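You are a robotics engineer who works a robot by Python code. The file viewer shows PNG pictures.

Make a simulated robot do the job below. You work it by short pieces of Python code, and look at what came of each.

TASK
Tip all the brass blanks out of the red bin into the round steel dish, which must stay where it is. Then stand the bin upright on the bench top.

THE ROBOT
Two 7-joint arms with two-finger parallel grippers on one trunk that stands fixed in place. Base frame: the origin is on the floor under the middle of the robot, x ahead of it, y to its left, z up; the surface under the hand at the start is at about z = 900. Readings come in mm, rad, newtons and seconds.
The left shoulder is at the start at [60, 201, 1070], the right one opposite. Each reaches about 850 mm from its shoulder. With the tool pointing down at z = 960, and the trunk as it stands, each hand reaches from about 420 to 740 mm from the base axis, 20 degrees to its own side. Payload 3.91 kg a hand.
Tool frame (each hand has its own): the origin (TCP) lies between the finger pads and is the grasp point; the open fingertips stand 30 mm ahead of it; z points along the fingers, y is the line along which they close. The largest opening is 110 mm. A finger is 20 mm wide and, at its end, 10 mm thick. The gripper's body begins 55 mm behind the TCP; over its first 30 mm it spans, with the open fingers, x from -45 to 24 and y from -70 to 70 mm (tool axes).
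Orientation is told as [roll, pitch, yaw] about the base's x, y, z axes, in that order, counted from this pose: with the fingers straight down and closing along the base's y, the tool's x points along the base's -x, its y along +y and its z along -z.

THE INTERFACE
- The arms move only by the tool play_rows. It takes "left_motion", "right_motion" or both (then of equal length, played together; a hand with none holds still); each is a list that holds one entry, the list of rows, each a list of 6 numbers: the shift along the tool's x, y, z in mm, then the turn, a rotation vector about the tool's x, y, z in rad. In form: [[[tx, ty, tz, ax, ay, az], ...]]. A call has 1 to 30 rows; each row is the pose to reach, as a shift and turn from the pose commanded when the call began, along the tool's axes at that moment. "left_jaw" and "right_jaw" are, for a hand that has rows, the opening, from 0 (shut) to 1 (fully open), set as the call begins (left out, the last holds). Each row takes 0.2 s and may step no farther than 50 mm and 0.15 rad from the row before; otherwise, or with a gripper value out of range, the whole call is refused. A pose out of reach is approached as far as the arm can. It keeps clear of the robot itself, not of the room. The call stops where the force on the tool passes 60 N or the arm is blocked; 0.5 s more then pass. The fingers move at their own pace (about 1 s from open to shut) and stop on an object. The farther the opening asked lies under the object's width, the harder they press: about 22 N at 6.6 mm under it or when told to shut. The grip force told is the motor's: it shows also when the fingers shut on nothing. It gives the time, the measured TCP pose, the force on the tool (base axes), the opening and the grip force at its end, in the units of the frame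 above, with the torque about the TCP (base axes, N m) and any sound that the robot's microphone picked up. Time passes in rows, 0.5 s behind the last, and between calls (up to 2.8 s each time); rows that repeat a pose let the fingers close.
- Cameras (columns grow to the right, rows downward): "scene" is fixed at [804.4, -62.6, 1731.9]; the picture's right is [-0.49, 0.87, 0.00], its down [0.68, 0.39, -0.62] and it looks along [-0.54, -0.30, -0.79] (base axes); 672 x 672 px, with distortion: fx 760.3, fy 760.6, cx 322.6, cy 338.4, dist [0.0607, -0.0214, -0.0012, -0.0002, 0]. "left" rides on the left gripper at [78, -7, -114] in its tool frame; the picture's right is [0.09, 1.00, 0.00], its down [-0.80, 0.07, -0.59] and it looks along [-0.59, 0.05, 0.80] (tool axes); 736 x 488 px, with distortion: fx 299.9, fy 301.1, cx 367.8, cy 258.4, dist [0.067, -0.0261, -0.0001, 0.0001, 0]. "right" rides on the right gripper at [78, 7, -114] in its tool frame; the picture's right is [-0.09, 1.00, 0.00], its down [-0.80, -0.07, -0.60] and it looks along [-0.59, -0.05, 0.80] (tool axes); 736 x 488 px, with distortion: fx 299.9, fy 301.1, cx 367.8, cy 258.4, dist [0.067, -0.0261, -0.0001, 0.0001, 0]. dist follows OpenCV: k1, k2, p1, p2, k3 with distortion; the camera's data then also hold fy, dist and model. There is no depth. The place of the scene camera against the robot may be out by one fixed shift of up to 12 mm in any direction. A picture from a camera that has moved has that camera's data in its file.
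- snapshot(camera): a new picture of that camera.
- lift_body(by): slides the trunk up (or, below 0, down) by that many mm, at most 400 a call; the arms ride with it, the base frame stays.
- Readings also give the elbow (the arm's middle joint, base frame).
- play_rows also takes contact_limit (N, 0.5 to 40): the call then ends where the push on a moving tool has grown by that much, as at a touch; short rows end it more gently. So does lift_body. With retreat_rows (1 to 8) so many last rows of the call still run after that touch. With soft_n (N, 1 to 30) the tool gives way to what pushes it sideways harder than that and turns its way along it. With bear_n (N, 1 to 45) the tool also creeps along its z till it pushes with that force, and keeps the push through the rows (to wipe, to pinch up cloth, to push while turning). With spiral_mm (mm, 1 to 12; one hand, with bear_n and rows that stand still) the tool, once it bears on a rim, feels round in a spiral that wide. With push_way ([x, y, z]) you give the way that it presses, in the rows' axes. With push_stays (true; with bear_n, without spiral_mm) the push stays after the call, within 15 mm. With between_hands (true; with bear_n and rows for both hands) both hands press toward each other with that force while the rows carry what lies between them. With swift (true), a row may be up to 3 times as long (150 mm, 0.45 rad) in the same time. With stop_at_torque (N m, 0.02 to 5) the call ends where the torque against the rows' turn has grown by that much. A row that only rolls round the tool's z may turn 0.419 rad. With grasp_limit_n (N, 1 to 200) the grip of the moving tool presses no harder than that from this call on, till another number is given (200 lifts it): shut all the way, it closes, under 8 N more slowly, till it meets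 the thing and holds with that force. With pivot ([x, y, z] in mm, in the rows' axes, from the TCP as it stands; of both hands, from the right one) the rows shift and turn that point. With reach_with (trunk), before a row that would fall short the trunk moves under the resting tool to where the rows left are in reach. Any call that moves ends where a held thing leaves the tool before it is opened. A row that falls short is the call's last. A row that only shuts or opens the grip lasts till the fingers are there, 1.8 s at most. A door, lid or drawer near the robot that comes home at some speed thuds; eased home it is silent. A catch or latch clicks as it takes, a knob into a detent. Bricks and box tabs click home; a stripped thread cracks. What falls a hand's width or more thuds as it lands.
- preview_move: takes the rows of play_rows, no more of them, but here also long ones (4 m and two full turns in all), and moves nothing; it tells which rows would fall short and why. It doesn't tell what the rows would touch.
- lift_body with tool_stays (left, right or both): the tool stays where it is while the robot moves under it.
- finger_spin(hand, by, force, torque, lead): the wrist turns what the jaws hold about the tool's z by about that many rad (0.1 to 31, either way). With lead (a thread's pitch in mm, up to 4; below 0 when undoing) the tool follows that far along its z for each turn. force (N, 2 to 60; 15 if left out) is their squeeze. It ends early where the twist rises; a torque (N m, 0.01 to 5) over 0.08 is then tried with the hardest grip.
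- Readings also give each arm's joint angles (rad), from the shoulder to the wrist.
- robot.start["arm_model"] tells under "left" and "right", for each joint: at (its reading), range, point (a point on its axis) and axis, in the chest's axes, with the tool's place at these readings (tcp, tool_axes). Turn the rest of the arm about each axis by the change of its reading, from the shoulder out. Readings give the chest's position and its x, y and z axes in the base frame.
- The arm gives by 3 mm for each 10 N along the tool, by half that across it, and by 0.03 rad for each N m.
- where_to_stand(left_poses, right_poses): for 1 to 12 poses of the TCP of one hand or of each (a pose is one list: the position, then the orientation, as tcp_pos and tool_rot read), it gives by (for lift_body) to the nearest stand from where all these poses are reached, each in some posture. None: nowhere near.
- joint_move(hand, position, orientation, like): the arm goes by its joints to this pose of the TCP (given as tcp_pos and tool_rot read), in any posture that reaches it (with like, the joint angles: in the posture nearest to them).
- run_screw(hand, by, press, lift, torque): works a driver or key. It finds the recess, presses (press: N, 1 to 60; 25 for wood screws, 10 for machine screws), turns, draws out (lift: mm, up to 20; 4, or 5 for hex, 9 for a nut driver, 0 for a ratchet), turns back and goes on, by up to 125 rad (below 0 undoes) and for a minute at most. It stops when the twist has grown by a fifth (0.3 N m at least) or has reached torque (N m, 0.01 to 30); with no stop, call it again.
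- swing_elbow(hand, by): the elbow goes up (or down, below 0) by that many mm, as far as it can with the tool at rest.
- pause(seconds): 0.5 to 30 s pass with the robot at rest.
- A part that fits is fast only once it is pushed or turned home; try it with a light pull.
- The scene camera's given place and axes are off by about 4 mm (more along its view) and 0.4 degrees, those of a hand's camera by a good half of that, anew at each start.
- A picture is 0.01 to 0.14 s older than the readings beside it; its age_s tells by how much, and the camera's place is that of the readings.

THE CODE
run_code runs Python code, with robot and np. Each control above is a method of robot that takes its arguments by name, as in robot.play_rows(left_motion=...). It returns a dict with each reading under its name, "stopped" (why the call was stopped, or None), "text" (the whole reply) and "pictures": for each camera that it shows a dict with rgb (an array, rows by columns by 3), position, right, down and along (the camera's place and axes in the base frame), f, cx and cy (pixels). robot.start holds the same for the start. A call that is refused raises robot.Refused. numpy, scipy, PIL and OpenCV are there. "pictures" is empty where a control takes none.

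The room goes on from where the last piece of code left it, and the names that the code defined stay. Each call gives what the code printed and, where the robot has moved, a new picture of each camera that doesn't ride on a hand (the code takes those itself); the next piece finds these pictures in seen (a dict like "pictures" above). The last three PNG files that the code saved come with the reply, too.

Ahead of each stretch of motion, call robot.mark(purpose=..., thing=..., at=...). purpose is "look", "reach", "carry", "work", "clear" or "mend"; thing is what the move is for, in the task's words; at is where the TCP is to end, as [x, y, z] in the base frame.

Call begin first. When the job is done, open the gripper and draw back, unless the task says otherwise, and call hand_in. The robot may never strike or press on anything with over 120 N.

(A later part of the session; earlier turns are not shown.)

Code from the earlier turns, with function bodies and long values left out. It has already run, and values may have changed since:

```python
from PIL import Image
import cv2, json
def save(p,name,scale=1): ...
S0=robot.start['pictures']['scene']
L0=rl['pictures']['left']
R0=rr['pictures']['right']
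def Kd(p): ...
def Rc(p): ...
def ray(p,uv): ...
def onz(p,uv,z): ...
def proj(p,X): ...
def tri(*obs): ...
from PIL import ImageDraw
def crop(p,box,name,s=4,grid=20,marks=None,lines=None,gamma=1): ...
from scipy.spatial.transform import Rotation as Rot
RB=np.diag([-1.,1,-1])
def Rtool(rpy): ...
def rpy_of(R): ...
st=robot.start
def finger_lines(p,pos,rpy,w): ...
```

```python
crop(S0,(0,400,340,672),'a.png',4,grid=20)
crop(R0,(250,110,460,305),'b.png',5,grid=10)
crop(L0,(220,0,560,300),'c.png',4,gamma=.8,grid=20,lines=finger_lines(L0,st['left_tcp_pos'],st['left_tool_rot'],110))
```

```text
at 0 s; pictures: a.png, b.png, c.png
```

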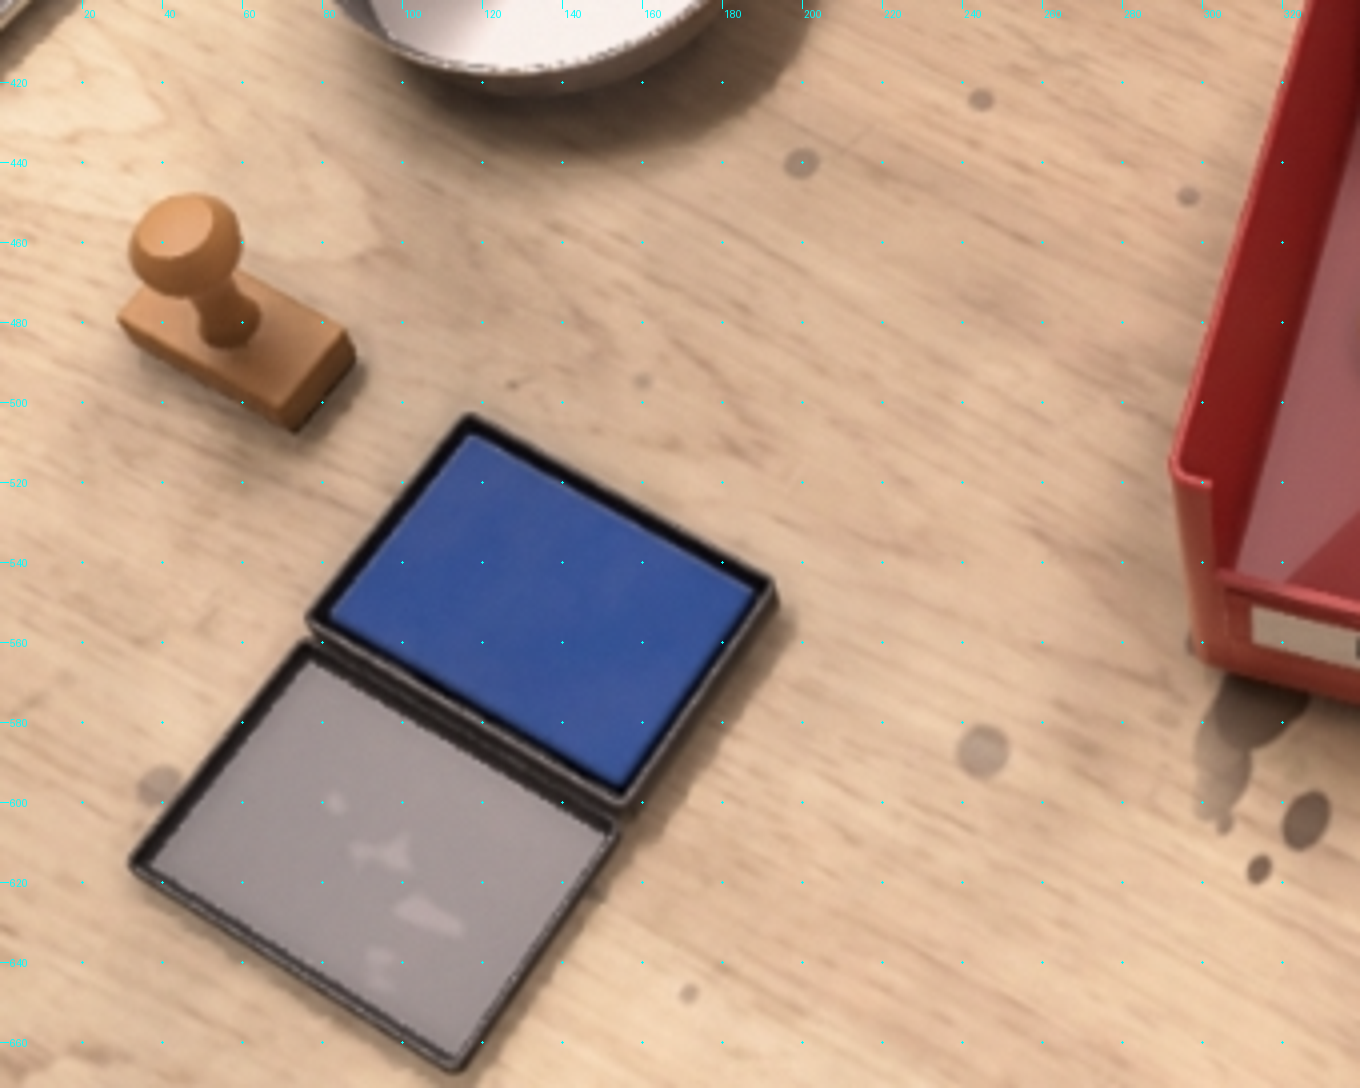

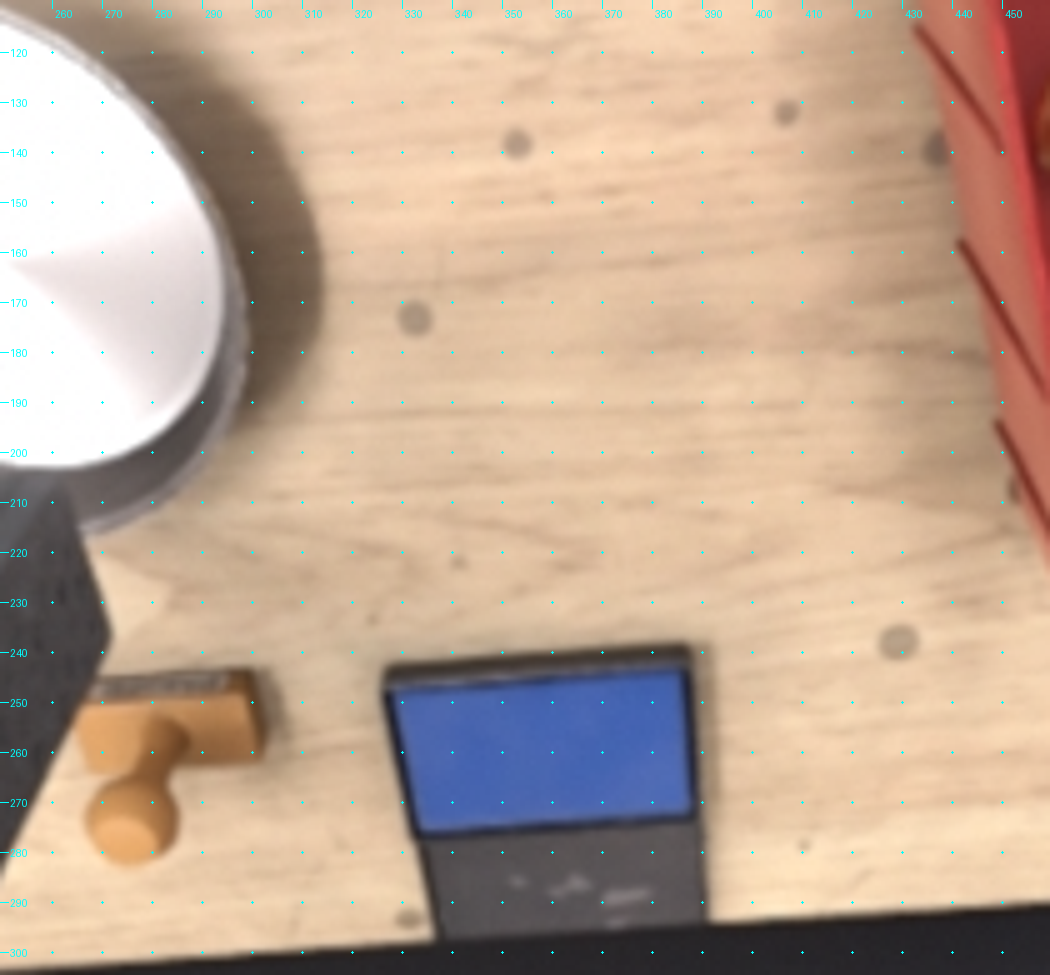

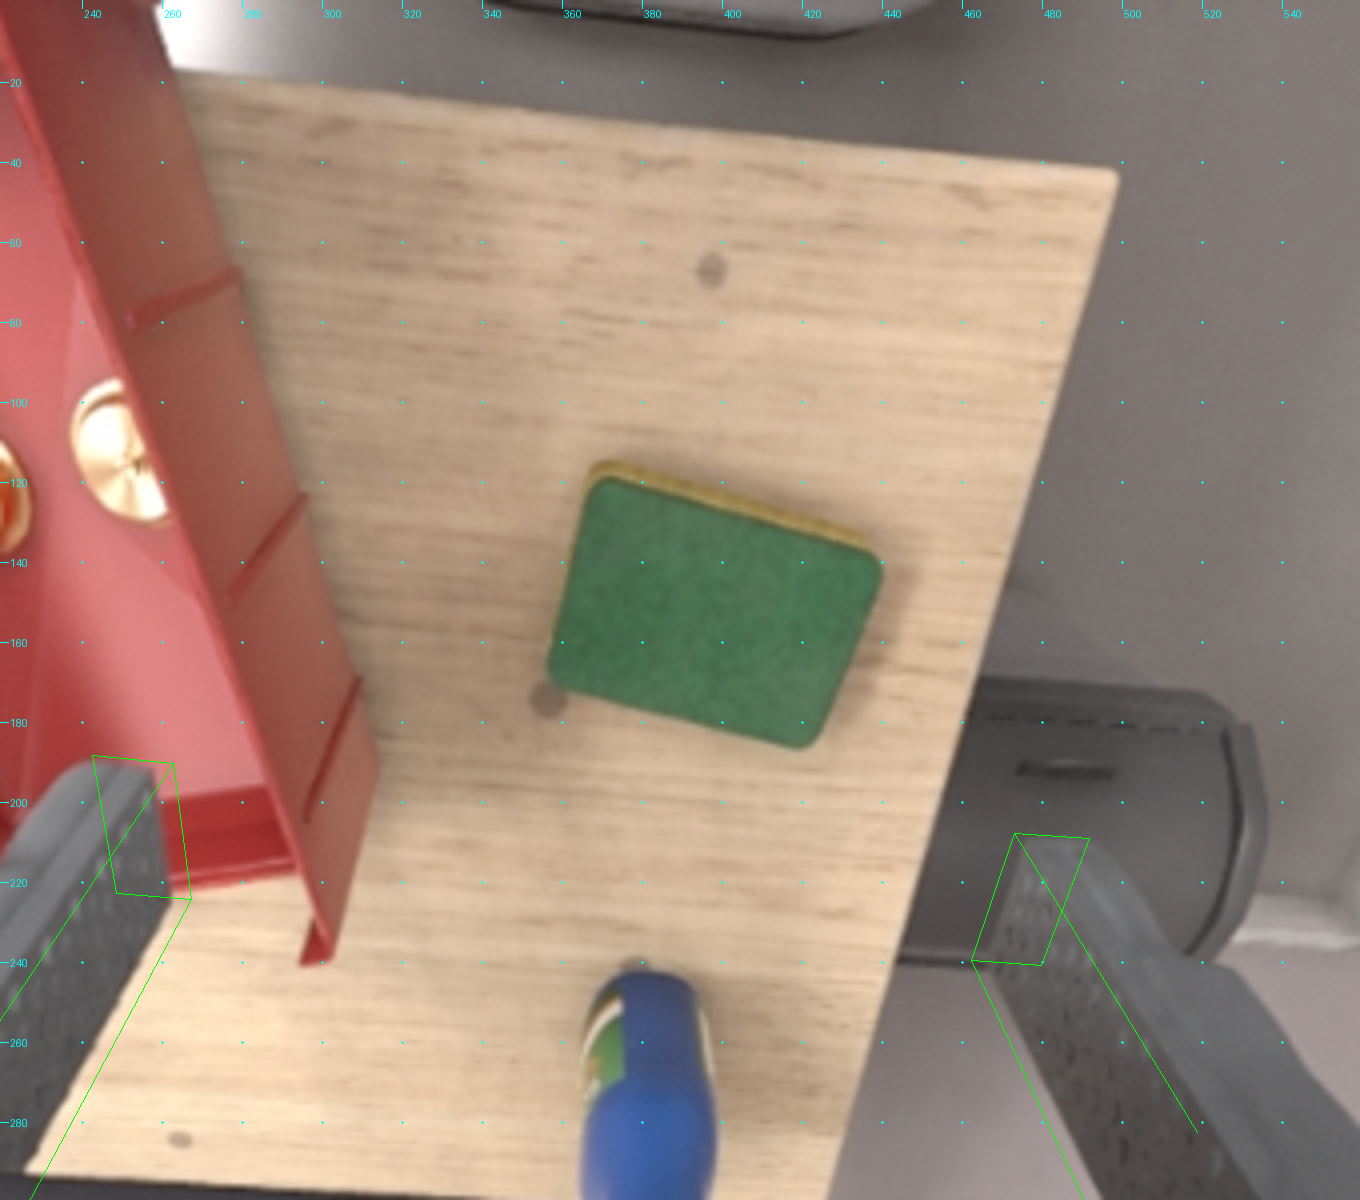

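```python
from scipy.optimize import least_squares
cams={'S':S0,'R':R0,'L':L0}
pts={ # name:(ontable,obs)
'b1':(0,dict(S=(357,476),R=(475,134.5),L=(205.5,123.5))),
'b2':(0,dict(S=(406,487),R=(522,117),L=(253,115))),
'flt_in':(0,dict(S=(429.3,551.7),R=(593,226),L=(294.7,240.5))),
'frt_in':(0,dict(S=(302.4,520.4),R=(482,255.5))),
's1':(1,dict(S=(245,587.3),R=(429.2,237.9))),
's2':(1,dict(S=(244.8,424.4),R=(352.9,138.4),L=(57.5,137))),
's3':(1,dict(S=(199.8,440.2),R=(332.6,173.2))),
's4':(1,dict(S=(296.5,448.5),R=(406.7,132))),
's5':(1,dict(S=(160.2,494.7),R=(341.3,222),L=(88.8,197.5))),
's6':(1,dict(S=(171.7,647.7),R=(410.3,278.6))),
's7':(1,dict(S=(558,517),R=(675.4,41.2),L=(397.2,67))),
's8':(1,dict(S=(486,598.3),L=(356.5,174.3))),
'dish':(0,dict(S=(139.8,380.9),R=(249,161.6))),
'ink':(0,dict(S=(83.4,600),R=(353.1,285.8))),
}
# finger tip inner corners: (hand, side, x, cam, uv)
fo=[('right',-1,-10,'S',(214,226.5)),('right',-1,10,'S',(224,215.5)),('right',1,-10,'S',(312.5,266.5)),
('left',-1,-10,'S',(516.5,388.5)),('left',1,-10,'S',(646,443)),
('right',-1,10,'R',(261.5,204.5)),('right',-1,-10,'R',(272,237)),('right',1,10,'R',(485,185.5)),('right',1,-10,'R',(480,220.5)),
('left',-1,10,'L',(257.5,191.5)),('left',-1,-10,'L',(262.3,225)),('left',1,10,'L',(476.5,209)),('left',1,-10,'L',(466.5,240))]
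def adj(p,x):
    q=dict(p);R=Rot.from_rotvec(x[3:6]).as_matrix()
    q['position']=p['position']+x[:3]
    for k in('right','down','along'): q[k]=R@p[k]
    return q
names=list(pts)
X0=np.array([tri(*[(cams[c],uv) for c,uv in pts[n][1].items()])[0] for n in names])
def unpack(x): return {c:adj(cams[c],x[6*i:6*i+6]) for i,c in enumerate('SRL')},x[18],x[19],x[20],x[21:].reshape(-1,3)
def res(x):
    C,zt,hw,tz,X=unpack(x);r=[]
    r+=list(x[0:3]/7)+list(x[3:6]/.006)+list(x[6:9]/2)+list(x[9:12]/.004)+list(x[12:15]/2)+list(x[15:18]/.004)
    r+=[(zt-900)/5,(tz-30)/1.5]
    for n,P in zip(names,X):
        if pts[n][0]: r.append((P[2]-zt)/.3)
        for c,uv in pts[n][1].items(): r+=list((proj(C[c],P)[0]-uv)/.5)
    for h,s,xx,c,uv in fo:
        P=np.array(st[h+'_tcp_pos'])+Rtool(st[h+'_tool_rot'])@[xx,s*hw,tz]
        r+=list((proj(C[c],P)[0]-uv)/1.5)
    return np.array(r)
sol=least_squares(res,np.r_[np.zeros(18),900,57,30,X0.ravel()],x_scale='jac')
C,zt,hw,tz,X=unpack(sol.x);np.set_printoptions(suppress=True,precision=3,linewidth=160)
print(sol.cost,sol.x[:18].reshape(3,6),zt,hw,tz)
for n,P in zip(names,X):print(n,P.round(1))
S,R_,L=C['S'],C['R'],C['L']; camx=sol.x[:18].reshape(3,6)
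print('back right top',tri((S,(345.5,341.5)),(R_,(440.5,52)),(L,(14,3))))
print('front right top',tri((S,(293.5,517)),(R_,(474.5,256))))
print('front left top',tri((S,(439,552)),(R_,(603,223)),(L,(302,239))))
print('lip left',tri((S,(423,572)),(R_,(568,204))))
print('back left top',onz(S,(469,365),1025))
print('floor fl',onz(R_,(549,181),903),'floor br',onz(S,(345,403),903),'floor bl',onz(S,(451,423),903))
print('bottom front',onz(S,(301,566),900),onz(S,(422,595.5),900))
print('table edge',onz(S,(660,540),900),onz(S,(0,241),900),onz(S,(320,386),900))
```

```text
1287.4132825905733 [[-7.921 -1.156  2.621  0.007 -0.007 -0.005]
 [ 1.855 -4.869 -2.799  0.004 -0.013  0.012]
 [ 0.725 -0.884 -3.604  0.026 -0.008 -0.03 ]] 905.3014509019689 55.65855228034879 27.000560146373218
b1 [ 404.2 -231.5  916.8]
b2 [ 389.5 -174.2  917.5]
flt_in [ 492.9 -113.1 1026.4]
frt_in [ 526.9 -235.3 1028.1]
s1 [ 577.4 -280.6  905.3]
s2 [ 412.4 -397.6  907.5]
s3 [ 449.7 -430.2  905.2]
s4 [ 400.8 -319.4  905.2]
s5 [ 528.1 -428.1  903.9]
s6 [ 667.2 -312.8  905.3]
s7 [330.3  -7.5 904.9]
s8 [458.8 -46.3 905.1]
dish [ 420.  -543.5  916.4]
ink [ 673.6 -423.7  909.2]
back right top (array([ 302.4, -303.7, 1016.1]), [3.1, 4.2, 4.6])
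front right top (array([ 527.8, -244.7, 1027.3]), [0.0, 0.0])
front left top (array([ 489.1, -104.7, 1028.1]), [1.2, 1.7, 2.2])
lip left (array([ 493.2, -112.9,  972.4]), [0.5, 0.5])
back left top [ 267.859 -164.405 1025.   ]
floor fl [ 490.438 -105.157  903.   ] floor br [ 312.056 -298.414  903.   ] floor bl [ 272.616 -166.738  903.   ]
bottom front [ 525.632 -240.152  900.   ] [ 489.145 -108.129  900.   ]
table edge [297.338 100.715 900.   ] [ 308.666 -894.613  900.   ] [ 302.977 -340.703  900.   ]
at 0 s; pictures: none, as the robot has not moved
```

```python
print(onz(L0,(57.5,137),900),onz(L0,(70,98),900),onz(L0,(88.8,197.5),900))
del pts['s2'][1]['L']; pts['s3'][1]['L']=(57.5,137)
sol=least_squares(res,np.r_[np.zeros(18),900,57,30,X0.ravel()],x_scale='jac',loss='soft_l1',f_scale=2)
C,zt,hw,tz,X=unpack(sol.x)
print(sol.cost,sol.x[:18].reshape(3,6),zt,hw,tz); print(res(sol.x).round(1))
for n,P in zip(names,X):print(n,P.round(1))
S,R_,L=C['S'],C['R'],C['L']; camx=sol.x[:18].reshape(3,6)
print('back right top',tri((S,(345.5,341.5)),(R_,(440.5,52)),(L,(14,3))))
print('front right top',tri((S,(293.5,517)),(R_,(474.5,256))))
print('front left top',tri((S,(439,552)),(R_,(603,223)),(L,(302,239))))
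print('lip left',tri((S,(423,572)),(R_,(568,204))))
print('back left top',onz(S,(469,365),1025))
print('floor fl',onz(R_,(549,181),903),'floor br',onz(S,(345,403),903),'floor bl',onz(S,(451,423),903))
print('bottom front',onz(S,(301,566),900),onz(S,(422,595.5),900))
print('table edge',onz(S,(660,540),900),onz(S,(0,241),900),onz(S,(320,386),900))
```

```text
[ 444.95  -438.013  900.   ] [ 396.289 -400.292  900.   ] [ 529.276 -436.673  900.   ]
10.114095473376416 [[-1.943 -1.563 -4.216  0.002  0.002 -0.01 ]
 [ 2.149 -2.645 -2.034 -0.003 -0.001 -0.   ]
 [ 0.742  0.008 -0.918  0.003 -0.001  0.   ]] 900.7549911443028 56.35665194291853 28.044757819319248
[-0.3 -0.2 -0.6  0.3  0.4 -1.7  1.1 -1.3 -1.  -0.8 -0.4 -0.   0.4  0.  -0.5  0.9 -0.3  0.   0.2 -1.3  0.6 -0.4 -0.7  0.8  0.3 -0.3  0.9  0.4 -0.2  0.5 -0.6
 -0.4  0.  -0.3 -0.3  0.4  0.5 -0.2 -0.7 -0.   0.7 -0.4 -0.   0.1 -0.  -0.1  0.2  0.  -0.1  0.1  0.  -0.1  0.   0.1  0.2 -0.1 -0.1 -0.   0.   0.   0.2  0.1
 -0.2  0.1  0.  -0.1 -0.1  0.  -0.2  0.1  0.2  0.  -0.1 -0.   0.2 -0.1  0.  -0.2  0.1  0.  -0.5 -0.   0.4 -0.1 -0.1 -0.3  0.3  0.3 -0.1 -0.1  0.1 -0.1 -0.2
 -0.1  0.4 -0.2 -0.4  0.6  0.4 -0.1 -0.   0.7 -0.3  0.1  0.2  0.2 -0.2 -0.5  0.2 -0.1  0.2 -0.  -0.3  0.5 -0.2 -0.5 -0.   0.3  0.1 -0.2 -0.6  0.5]
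b1 [ 404.1 -234.5  921.1]
b2 [ 389.  -177.7  920.3]
flt_in [ 493.6 -115.2 1024.7]
frt_in [ 525.4 -238.  1024.9]
s1 [ 574.3 -284.5  900.7]
s2 [ 398.5 -397.3  900.8]
s3 [ 445.2 -434.   900.8]
s4 [ 397.  -322.1  900.8]
s5 [ 529.1 -432.6  900.8]
s6 [ 664.  -317.4  900.8]
s7 [328.  -10.8 900.8]
s8 [457.4 -49.5 900.7]
dish [ 414.5 -547.5  913.5]
ink [ 669.6 -428.8  904.1]
back right top (array([ 304.4, -305.3, 1024.3]), [0.8, 1.1, 0.6])
front right top (array([ 526.2, -247.5, 1024.2]), [0.1, 0.1])
front left top (array([ 489.8, -106.6, 1026. ]), [0.4, 0.6, 0.3])
lip left (array([ 492.1, -115.8,  969.3]), [0.3, 0.3])
back left top [ 267.63  -165.468 1025.   ]
floor fl [ 487.35  -110.504  903.   ] floor br [ 309.517 -300.296  903.   ] floor bl [ 271.093 -168.511  903.   ]
bottom front [ 523.906 -242.835  900.   ] [ 488.451 -111.11   900.   ]
table edge [298.28   98.019 900.   ] [ 300.746 -899.102  900.   ] [ 299.988 -342.607  900.   ]
at 0 s; pictures: none, as the robot has not moved
```

```python
def fitcircle(obs,x0):
    def r(x):
        return [np.linalg.norm(onz(p,uv,x[2])[:2]-x[:2])-x[3] for p,uvs in obs for uv in uvs]
    s=least_squares(r,x0);return s.x,np.abs(s.fun).max()
cS=lambda l:[(60+x/6-.5,310+y/6-.5) for x,y in l]
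cR=lambda l:[(170+x/6-.5,95+y/6-.5) for x,y in l]
rimS=cS([(90,410),(120,275),(200,178),(330,108),(500,78),(650,100),(760,172),(810,310),(780,440),(690,548),(560,625),(400,655),(250,628),(130,530)])
rimR=cR([(68,310),(90,205),(180,105),(325,67),(460,90),(620,185),(735,330),(778,495),(735,635),(600,728),(390,722),(250,648),(110,470)])
flS=cS([(180,460),(220,340),(350,238),(520,196),(680,237),(775,390),(215,585)])
flR=cR([(186,310),(230,180),(400,102),(748,440),(690,590),(550,652),(350,595),(230,460)])
rim,e=fitcircle([(S,rimS),(R_,rimR)],[414,-547,940,80]);print(rim,e)
fl,e=fitcircle([(S,flS),(R_,flR)],[414,-547,910,65]);print(fl,e)
yaw=np.arctan2(57.8+58.9,221.8+222.2);print(np.degrees(yaw))
Rb0=Rot.from_euler('z',yaw).as_matrix()
cb=np.array([(304.4+526.2+489.8+267.6)/4,-(305.3+247.5+106.6+165.5)/4,900.7]);print(cb)
def tob(P): return (np.array(P)-cb)@Rb0
def wb(P): return cb+np.array(P,float)@Rb0.T
a,b,h,hl=116.5,74,124.3,68.5
def binlines(p,c=None,Rb=None):
    c=cb if c is None else c; Rb=Rb0 if Rb is None else Rb
    Ls=[[[a,-63.5,hl],[a,-63.5,h],[a,-b,h],[-a,-b,h],[-a,b,h],[a,b,h],[a,63.5,h],[a,63.5,hl],[a,-63.5,hl]],[[a,-b,0],[-a,-b,0],[-a,b,0],[a,b,0],[a,-b,0]]]
    out=[]
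    for l in Ls:
        l=np.array(l,float);l=np.vstack([np.linspace(l[i],l[i+1],8) for i in range(len(l)-1)])
        out.append([tuple(q) for q in proj(p,c+l@Rb.T)])
    return out
crop(S,(280,325,490,610),'a.png',4,gamma=.7,lines=binlines(S))
crop(R_,(410,0,650,270),'b.png',4,gamma=.7,lines=binlines(R_))
crop(L,(0,0,340,260),'c.png',3.5,gamma=.7,lines=binlines(L))
```

```text
[ 414.379 -548.26   941.575   75.482] 1.9085404226023428
[ 414.767 -547.999  913.93    63.616] 1.2145257428870622
14.726411264868716
[ 397.    -206.225  900.7  ]
at 0 s; pictures: a.png, b.png, c.png
```

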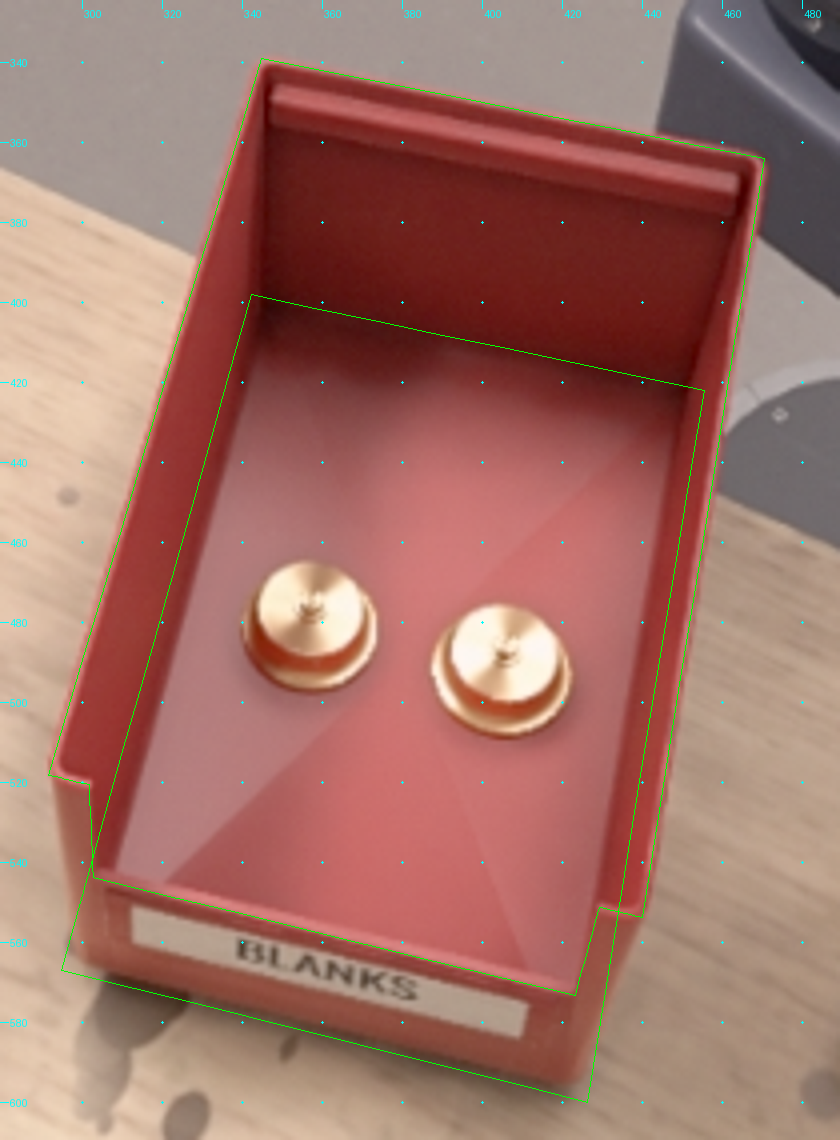

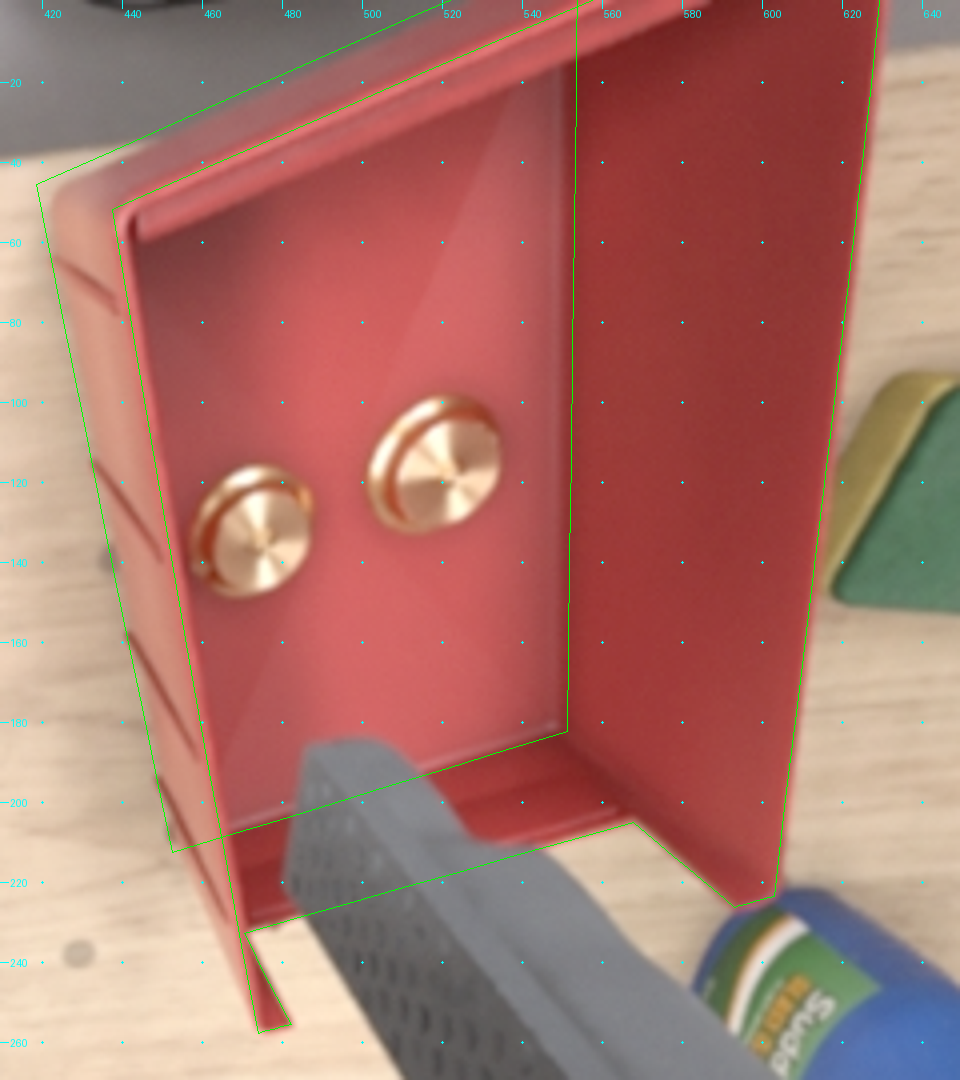

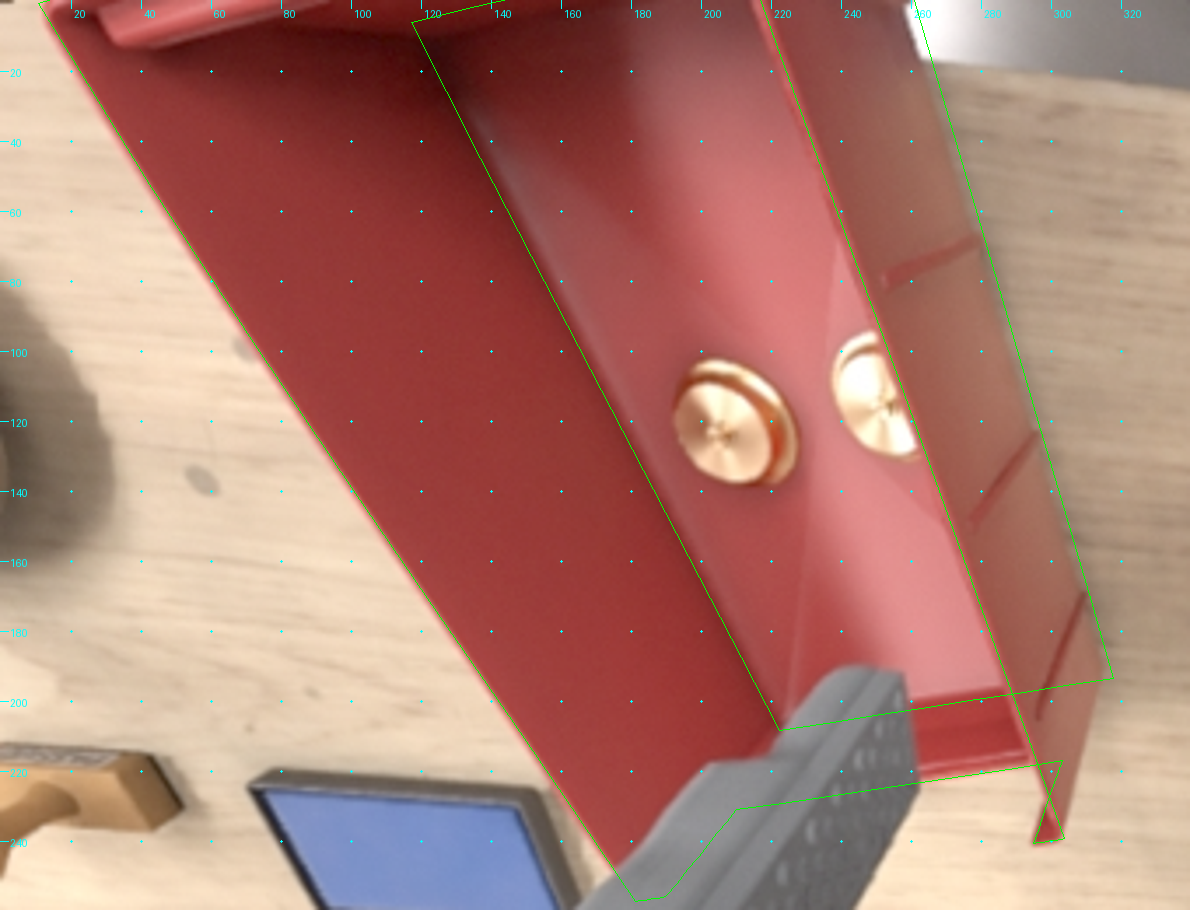

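```python
def onplane_b(p,uv,ax,val):
    o,v=ray(p,uv);o=tob(o);v=v@Rb0;return (o+v*(val-o[ax])/v[ax]).round(1)
print('ribs left',[onplane_b(L,uv,1,75) for uv in[(252,80),(279,68),(277,149),(296,123),(296,204),(309,169)]])
print('ribs right bottoms',[onplane_b(R_,uv,2,3) for uv in[(423,64.5),(432.5,115),(441.5,157.5),(448.5,193.5)]])
print('ledge',tob(tri((S,(347.5,349.5)),(R_,(444.5,59)),(L,(33,13)))[0]))
print('stamp top',tri((S,(45,457)),(R_,(275.5,277))))
print('bottle nozzle',tri((S,(550,637)),(R_,(1165/1.6,495/1.6))),'bottle base',onz(L,(380,243),900),onz(R_,(607,222),900))
print('sponge',[onz(L,uv,930).round() for uv in[(368,118),(440,139),(422,187),(356,170)]])
print('ink',[onz(S,uv,912).round() for uv in[(117,503),(193,544),(113,666),(32,615)]])
print('scale',[onz(R_,np.array(uv)/1.6,918).round() for uv in[(72,280),(250,266),(340,450),(200,460)]])
print('block',[onz(R_,np.array(uv)/1.6,900).round() for uv in[(45,340),(175,495)]])
crop(R_,(455,165,615,265),'a.png',7,gamma=.7,grid=0)
crop(S,(330,455,435,520),'b.png',10,gamma=1.3,grid=0)

def rows_from(p0,R0_,poses):
    return [list(map(float,np.r_[R0_.T@(p-p0),Rot.from_matrix(R0_.T@R).as_rotvec()])) for p,R in poses]
Rz=lambda a:Rot.from_euler('z',a).as_matrix()
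rad=np.radians
G=np.array([-10,-73,80.]); SP=np.array([114,72,124.3]); DC=np.array([414.5,-548,0])
def binR(head,rho,th):
    # heading of pouring direction, direction rho in the bin's plane, tilt th
    return Rz(rad(head))@Rot.from_euler('y',rad(th)).as_matrix()@Rz(-rad(rho))
def tcp_from_spout(sp,Rb): return sp+Rb@(G-SP),Rb@RB
p0=np.array(st['right_tcp_pos']);Rt0=Rtool(st['right_tool_rot'])
for head in(90,110,135,160,180):
    rho=60;d=np.array([np.cos(rad(head)),np.sin(rad(head)),0])
    poses=[(wb(G)+[0,0,100],Rb0@RB),(wb(G),Rb0@RB),(wb(G)+[0,0,80],Rb0@RB)]
    h0=np.degrees(yaw)+rho
    pe,Re=tcp_from_spout(DC-20*d+[0,0,1025],binR(head,rho,60))
    poses.append(((poses[-1][0]+pe)/2+[0,0,20],binR((h0+head)/2,rho,25)@RB));poses.append((pe,Re))
    for th,z in[(75,990),(90,958),(100,950),(110,945),(120,945),(130,945),(140,945)]:
        poses.append(tcp_from_spout(DC-20*d+[0,0,z],binR(head,rho,th)))
    r=robot.preview_move(right_motion=[rows_from(p0,Rt0,poses)])
    print(head,r['text'])
```

```text
ribs left [array([-39.2,  75. , 113.3]), array([-39.3,  75. ,  12.3]), array([ 18.8,  75. , 111.5]), array([18.1, 75. ,  9.4]), array([ 78. ,  75. , 112.3]), array([75.4, 75. , 12.7])]
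ribs right bottoms [array([-97.3, -73.6,   3. ]), array([-38.8, -74.3,   3. ]), array([ 20.5, -73.8,   3. ]), array([ 79.3, -74.4,   3. ])]
ledge [-107.929  -68.385  117.1  ]
stamp top (array([ 577.6, -539.2,  975.2]), [0.4, 0.4])
bottle nozzle (array([ 552.9,   -2.5, 1110. ]), [5.3, 5.3]) bottle base [570.783  -3.329 900.   ] [570.106   2.144 900.   ]
sponge [array([377., -40., 930.]), array([394.,  50., 930.]), array([456.,  40., 930.]), array([440., -51., 930.])]
ink [array([ 565., -465.,  912.]), array([ 564., -359.,  912.]), array([ 708., -355.,  912.]), array([ 708., -462.,  912.])]
scale [array([ 410., -837.,  918.]), array([ 410., -676.,  918.]), array([ 623., -683.,  918.]), array([ 623., -845.,  918.])]
block [array([ 472., -927.,  900.]), array([ 691., -928.,  900.])]
90 every row is in reach
110 every row is in reach
135 every row is in reach
160 every row is in reach
180 right hand would fall short: row 10, 11, 12 (row 10: joint 2, 3, 7 at its end (1 is at the shoulder); short by 5.0 mm and 0.035 rad; another posture of the arm reaches the last pose; with reach_with the robot looks for a place from which the rows are in reach)
at 0 s; pictures: scene, a.png, b.png
```

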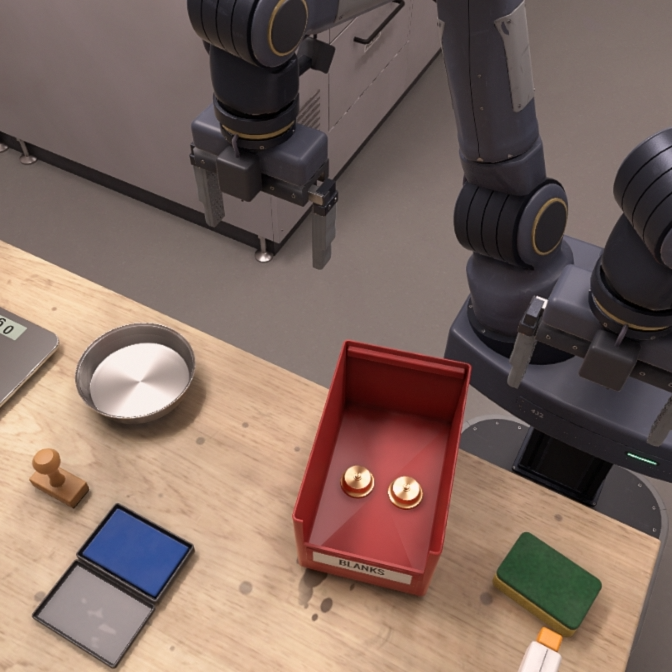

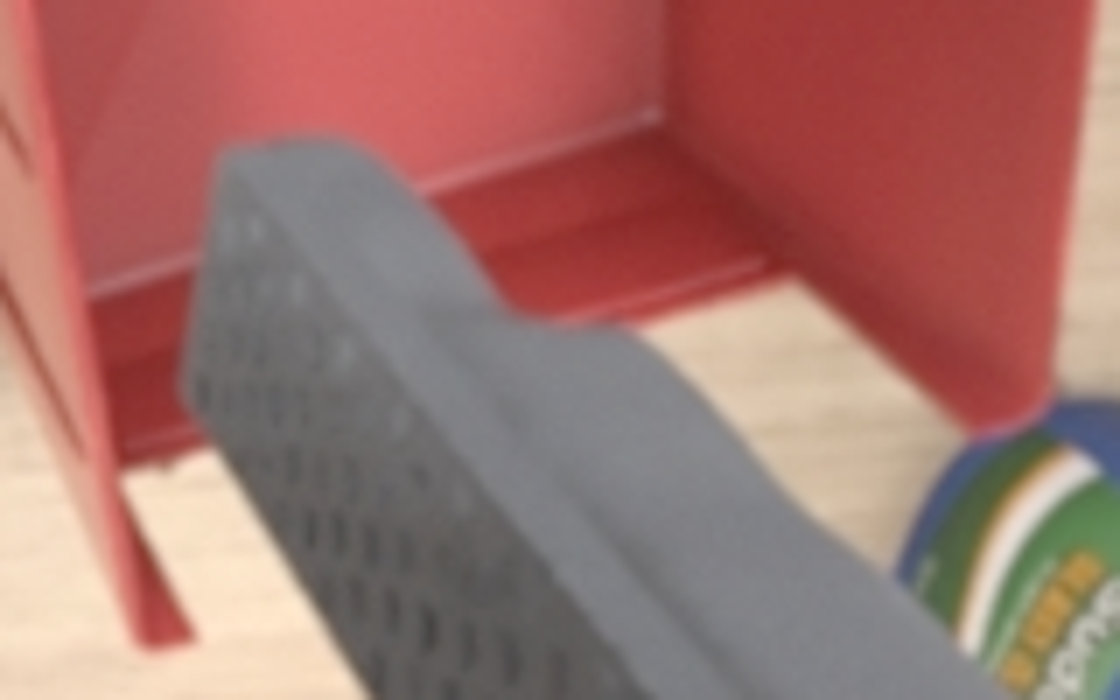

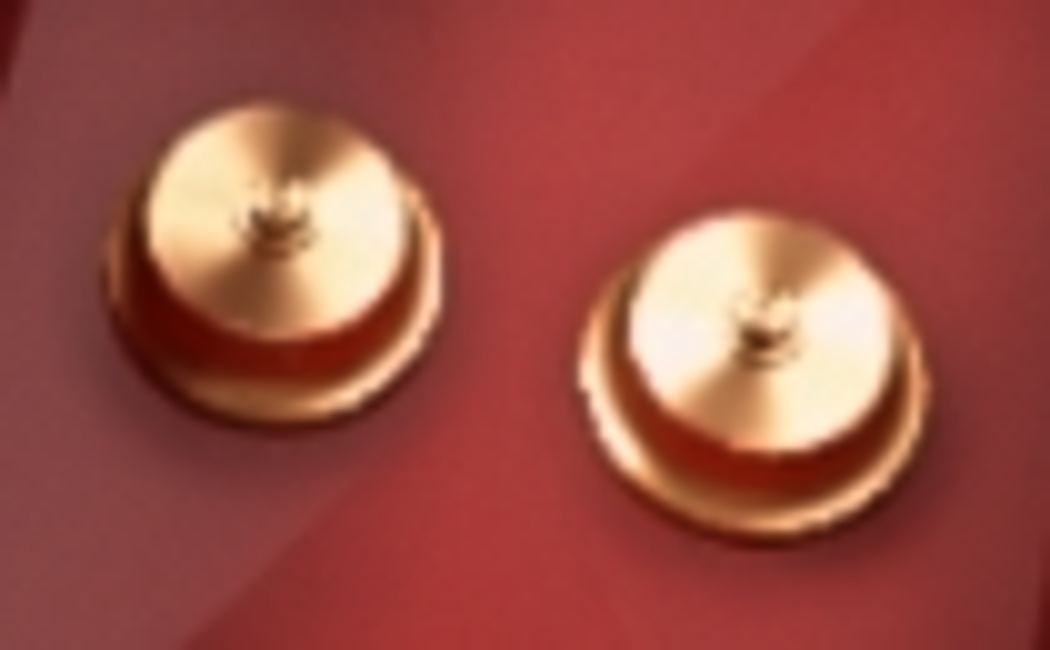

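```python
import time
from scipy.spatial.transform import Slerp
cmd=[p0.copy(),Rt0.copy()]
def check(poses):
    P=[(cmd[0],cmd[1])]+list(poses)
    return max(np.linalg.norm(b[0]-a[0]) for a,b in zip(P,P[1:])),max(Rot.from_matrix(a[1].T@b[1]).magnitude() for a,b in zip(P,P[1:]))
def show(r):
    print({k:r[k] for k in r if k.startswith('right') or k in('stopped','t','chest position') or 'sound' in k})
def play(poses,**kw):
    r=robot.play_rows(right_motion=[rows_from(cmd[0],cmd[1],poses)],**kw)
    if r['stopped']: cmd[:]=[np.array(r['right_tcp_pos']),Rtool(r['right_tool_rot'])]
    else: cmd[:]=[np.array(poses[-1][0]),poses[-1][1]]
    print(r['text']);return r
sm=lambda t:(lambda u:u*u*(3-2*u))(np.clip(t,0,1))
def bez(P,t):
    P=[np.array(q,float) for q in P]
    while len(P)>1:P=[a*(1-t)+b*t for a,b in zip(P,P[1:])]
    return P[0]
def slerp(A,B,t): return A@Rot.from_rotvec(t*Rot.from_matrix(A.T@B).as_rotvec()).as_matrix()
pg=wb(G);Rg=Rb0@RB
n=14;poses=[]
for i in range(1,n+1):
    s=sm(i/n);u=sm(s/.6)
    p=np.r_[p0[:2]*(1-u)+pg[:2]*u,p0[2]*(1-s)+pg[2]*s]
    poses.append((p,slerp(Rt0,Rg,u)))
print(pg,check(poses))
robot.mark(purpose='reach',thing='red bin',at=[float(v) for v in pg])
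r=play(poses,right_jaw=0.36)
R1=robot.snapshot(camera='right')['pictures']['right'];L1=robot.snapshot(camera='left')['pictures']['left']
def fixR(p,r):
    # carry the hand camera's correction along with the tool
    Rt=Rtool(r['right_tool_rot']);M=Rt@Rt0.T
    return adj(p,np.r_[M@camx[1,:3],M@camx[1,3:]])
R1c=fixR(R1,r)
crop(R1c,(0,0,736,488),'a.png',1.7,grid=0,gamma=.8,lines=[[tuple(q) for q in proj(R1c,[wb([x,-74,124.3]) for x in np.linspace(-100,0,10)])]])
save(L1,'b.png',1.5)
```

```text
[ 405.885 -279.369  980.7  ] (np.float64(35.97482624926026), 0.06386391840287953)
t: 3.9
left_tcp_pos: [375.1, -41.6, 1201.6]
left_tool_rot: [0.003, 0.003, -0.002]
left_wrist_force: [-0.8, 0.3, -0.3]
left_wrist_torque: [0.0, 0.02, 0.02]
left_gripper_width: 109.8
left_grasp_force: 0.0
left_joint angles: [-0.826, 0.492, 0.009, 1.283, -0.237, 1.63, 0.852]
left_elbow: [168.8, 192.2, 1389.6]
right_tcp_pos: [405.0, -279.1, 982.9]
right_tool_rot: [0.002, -0.003, 0.255]
right_wrist_force: [0.1, -0.4, 0.8]
right_wrist_torque: [-0.02, -0.03, -0.01]
right_gripper_width: 39.4
right_grasp_force: 0.1
right_joint angles: [0.244, 0.284, 0.178, 1.929, -0.489, 0.962, -0.04]
right_elbow: [151.6, -336.3, 1366.7]
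right joints allow a turn about the tool's z of: [4.014, -3.142]
trunk travel left (down, up): [-514.0, 76.0]
chest position: [1.6, -0.3, 1069.8]
chest axes: [[1.0, 0.0, -0.0015], [0.0, 1.0, 0.0008], [0.0015, -0.0008, 1.0]]
at 4 s; pictures: scene, a.png, b.png
```

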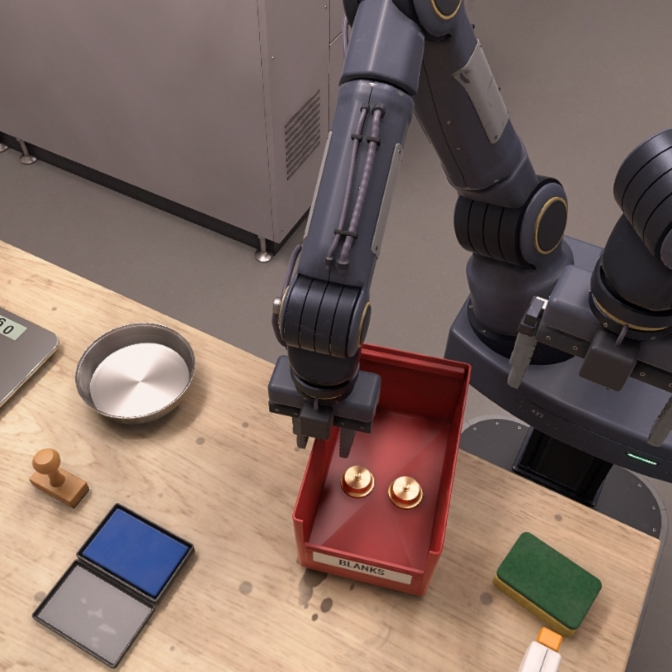

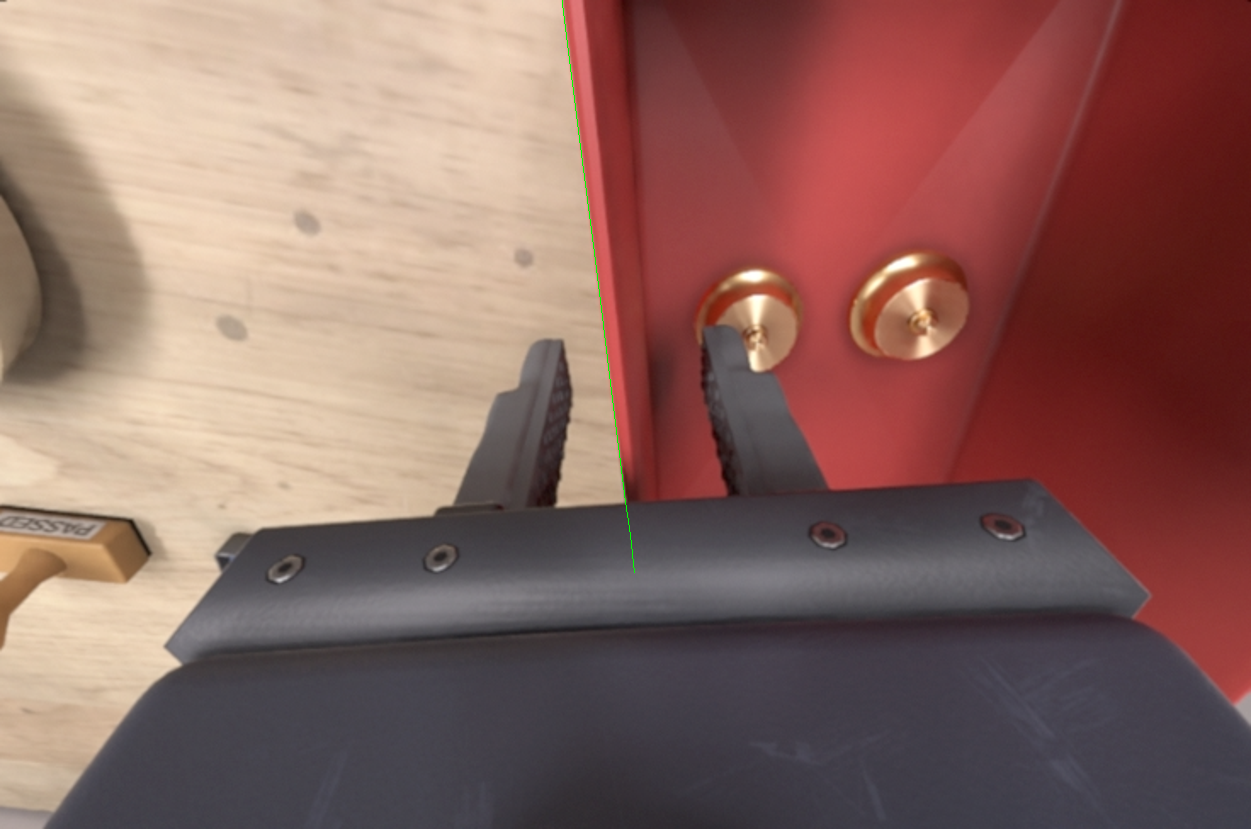

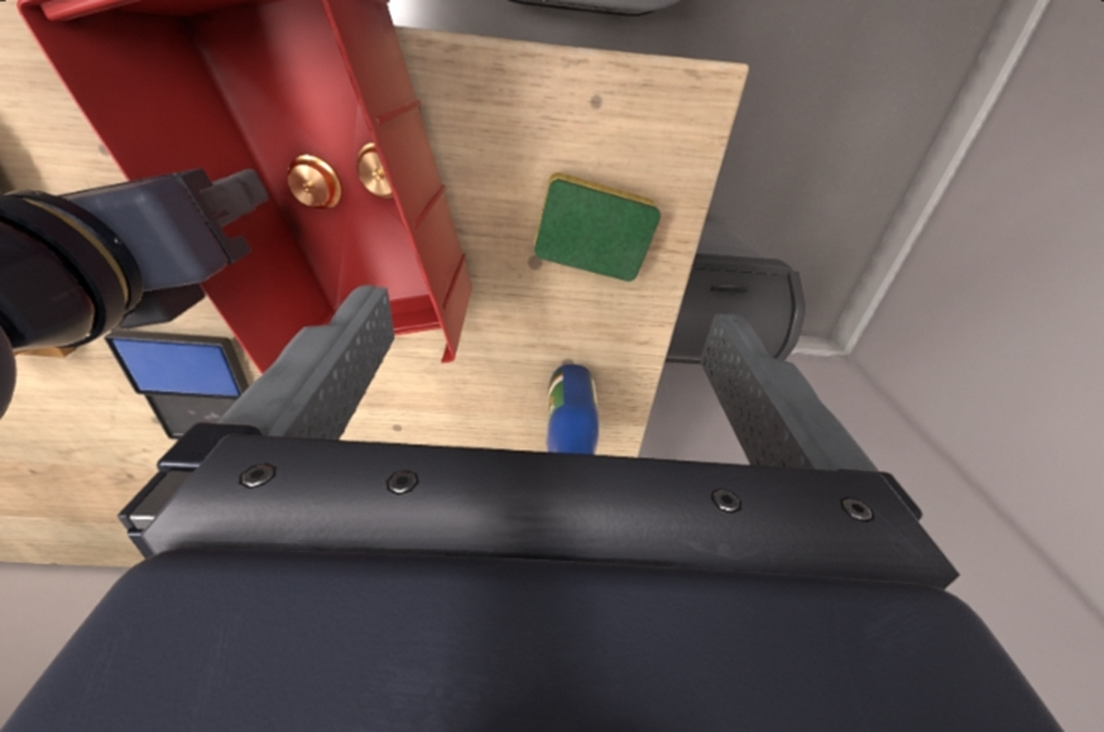

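```python
r=play([(pg,Rg)],right_jaw=0.0)
R2=fixR(robot.snapshot(camera='right')['pictures']['right'],r); rg=r
S2=adj(robot.snapshot(camera='scene')['pictures']['scene'],camx[0])
save(R2,'a.png',1.5)
if r['right_grasp_force']>15 and not r['stopped']:
    pl=pg+[0,-8,70]
    robot.mark(purpose='carry',thing='red bin',at=[float(v) for v in pl])
    n=7
    r=play([(pg+np.array([0,-8*sm(i/n)**3,70*sm(i/n)]),Rg) for i in range(1,n+1)])
    R3=fixR(robot.snapshot(camera='right')['pictures']['right'],r)
    S3=adj(robot.snapshot(camera='scene')['pictures']['scene'],camx[0])
    save(R3,'b.png',1.5)
    Gm=tob(rg['right_tcp_pos']);print(Gm)
    Rb=Rtool(r['right_tool_rot'])@RB;c=np.array(r['right_tcp_pos'])-Rb@Gm
    crop(S3,(260,300,510,630),'c.png',3.5,gamma=.7,lines=binlines(S3,c,Rb))
```

```text
t: 4.8
left_tcp_pos: [375.3, -41.7, 1201.5]
left_tool_rot: [0.003, 0.003, -0.002]
left_wrist_force: [-0.5, -0.6, -0.1]
left_mean force: [0.15, -0.03, -0.16]
left_wrist_torque: [0.02, -0.05, 0.01]
left_gripper_width: 109.8
left_grasp_force: 0.0
left_joint angles: [-0.826, 0.492, 0.009, 1.283, -0.237, 1.63, 0.852]
left_elbow: [168.8, 192.2, 1389.6]
right_tcp_pos: [405.1, -278.7, 983.1]
right_tool_rot: [0.022, -0.001, 0.255]
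right_wrist_force: [0.8, 0.0, 1.8]
right_mean force: [-0.08, 0.26, 0.97]
right_wrist_torque: [0.6, 0.15, 0.02]
right_gripper_width: 2.9
right_grasp_force: 22.1
right_joint angles: [0.257, 0.286, 0.182, 1.922, -0.466, 0.967, -0.065]
right_elbow: [154.0, -334.7, 1368.1]
right joints allow a turn about the tool's z of: [4.014, -3.142]
trunk travel left (down, up): [-514.0, 76.0]
chest position: [1.7, -0.4, 1069.8]
chest axes: [[1.0, 0.0, -0.0016], [0.0, 1.0, 0.0008], [0.0016, -0.0008, 1.0]]
t: 6.6
left_tcp_pos: [375.2, -41.8, 1201.6]
left_tool_rot: [0.003, 0.003, -0.002]
left_wrist_force: [-0.3, -0.6, -0.6]
left_wrist_torque: [-0.04, 0.03, 0.02]
left_gripper_width: 109.8
left_grasp_force: 0.0
left_joint angles: [-0.827, 0.492, 0.009, 1.283, -0.237, 1.63, 0.852]
left_elbow: [168.8, 192.2, 1389.6]
right_tcp_pos: [405.2, -286.6, 1052.7]
right_tool_rot: [-0.009, -0.002, 0.255]
right_wrist_force: [0.7, 0.1, -6.0]
right_wrist_torque: [-0.4, -0.06, 0.01]
right_gripper_width: 2.9
right_grasp_force: 22.0
right_joint angles: [0.216, 0.175, 0.204, 1.82, -0.429, 1.175, -0.099]
right_elbow: [119.3, -327.7, 1376.5]
right joints allow a turn about the tool's z of: [3.142, -2.967]
trunk travel left (down, up): [-514.0, 76.0]
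chest position: [1.8, -0.5, 1069.8]
chest axes: [[1.0, 0.0, -0.0016], [0.0, 1.0, 0.0009], [0.0016, -0.0009, 1.0]]
[-10.589 -72.153  82.4  ]
at 7 s; pictures: scene, a.png, b.png, c.png
```

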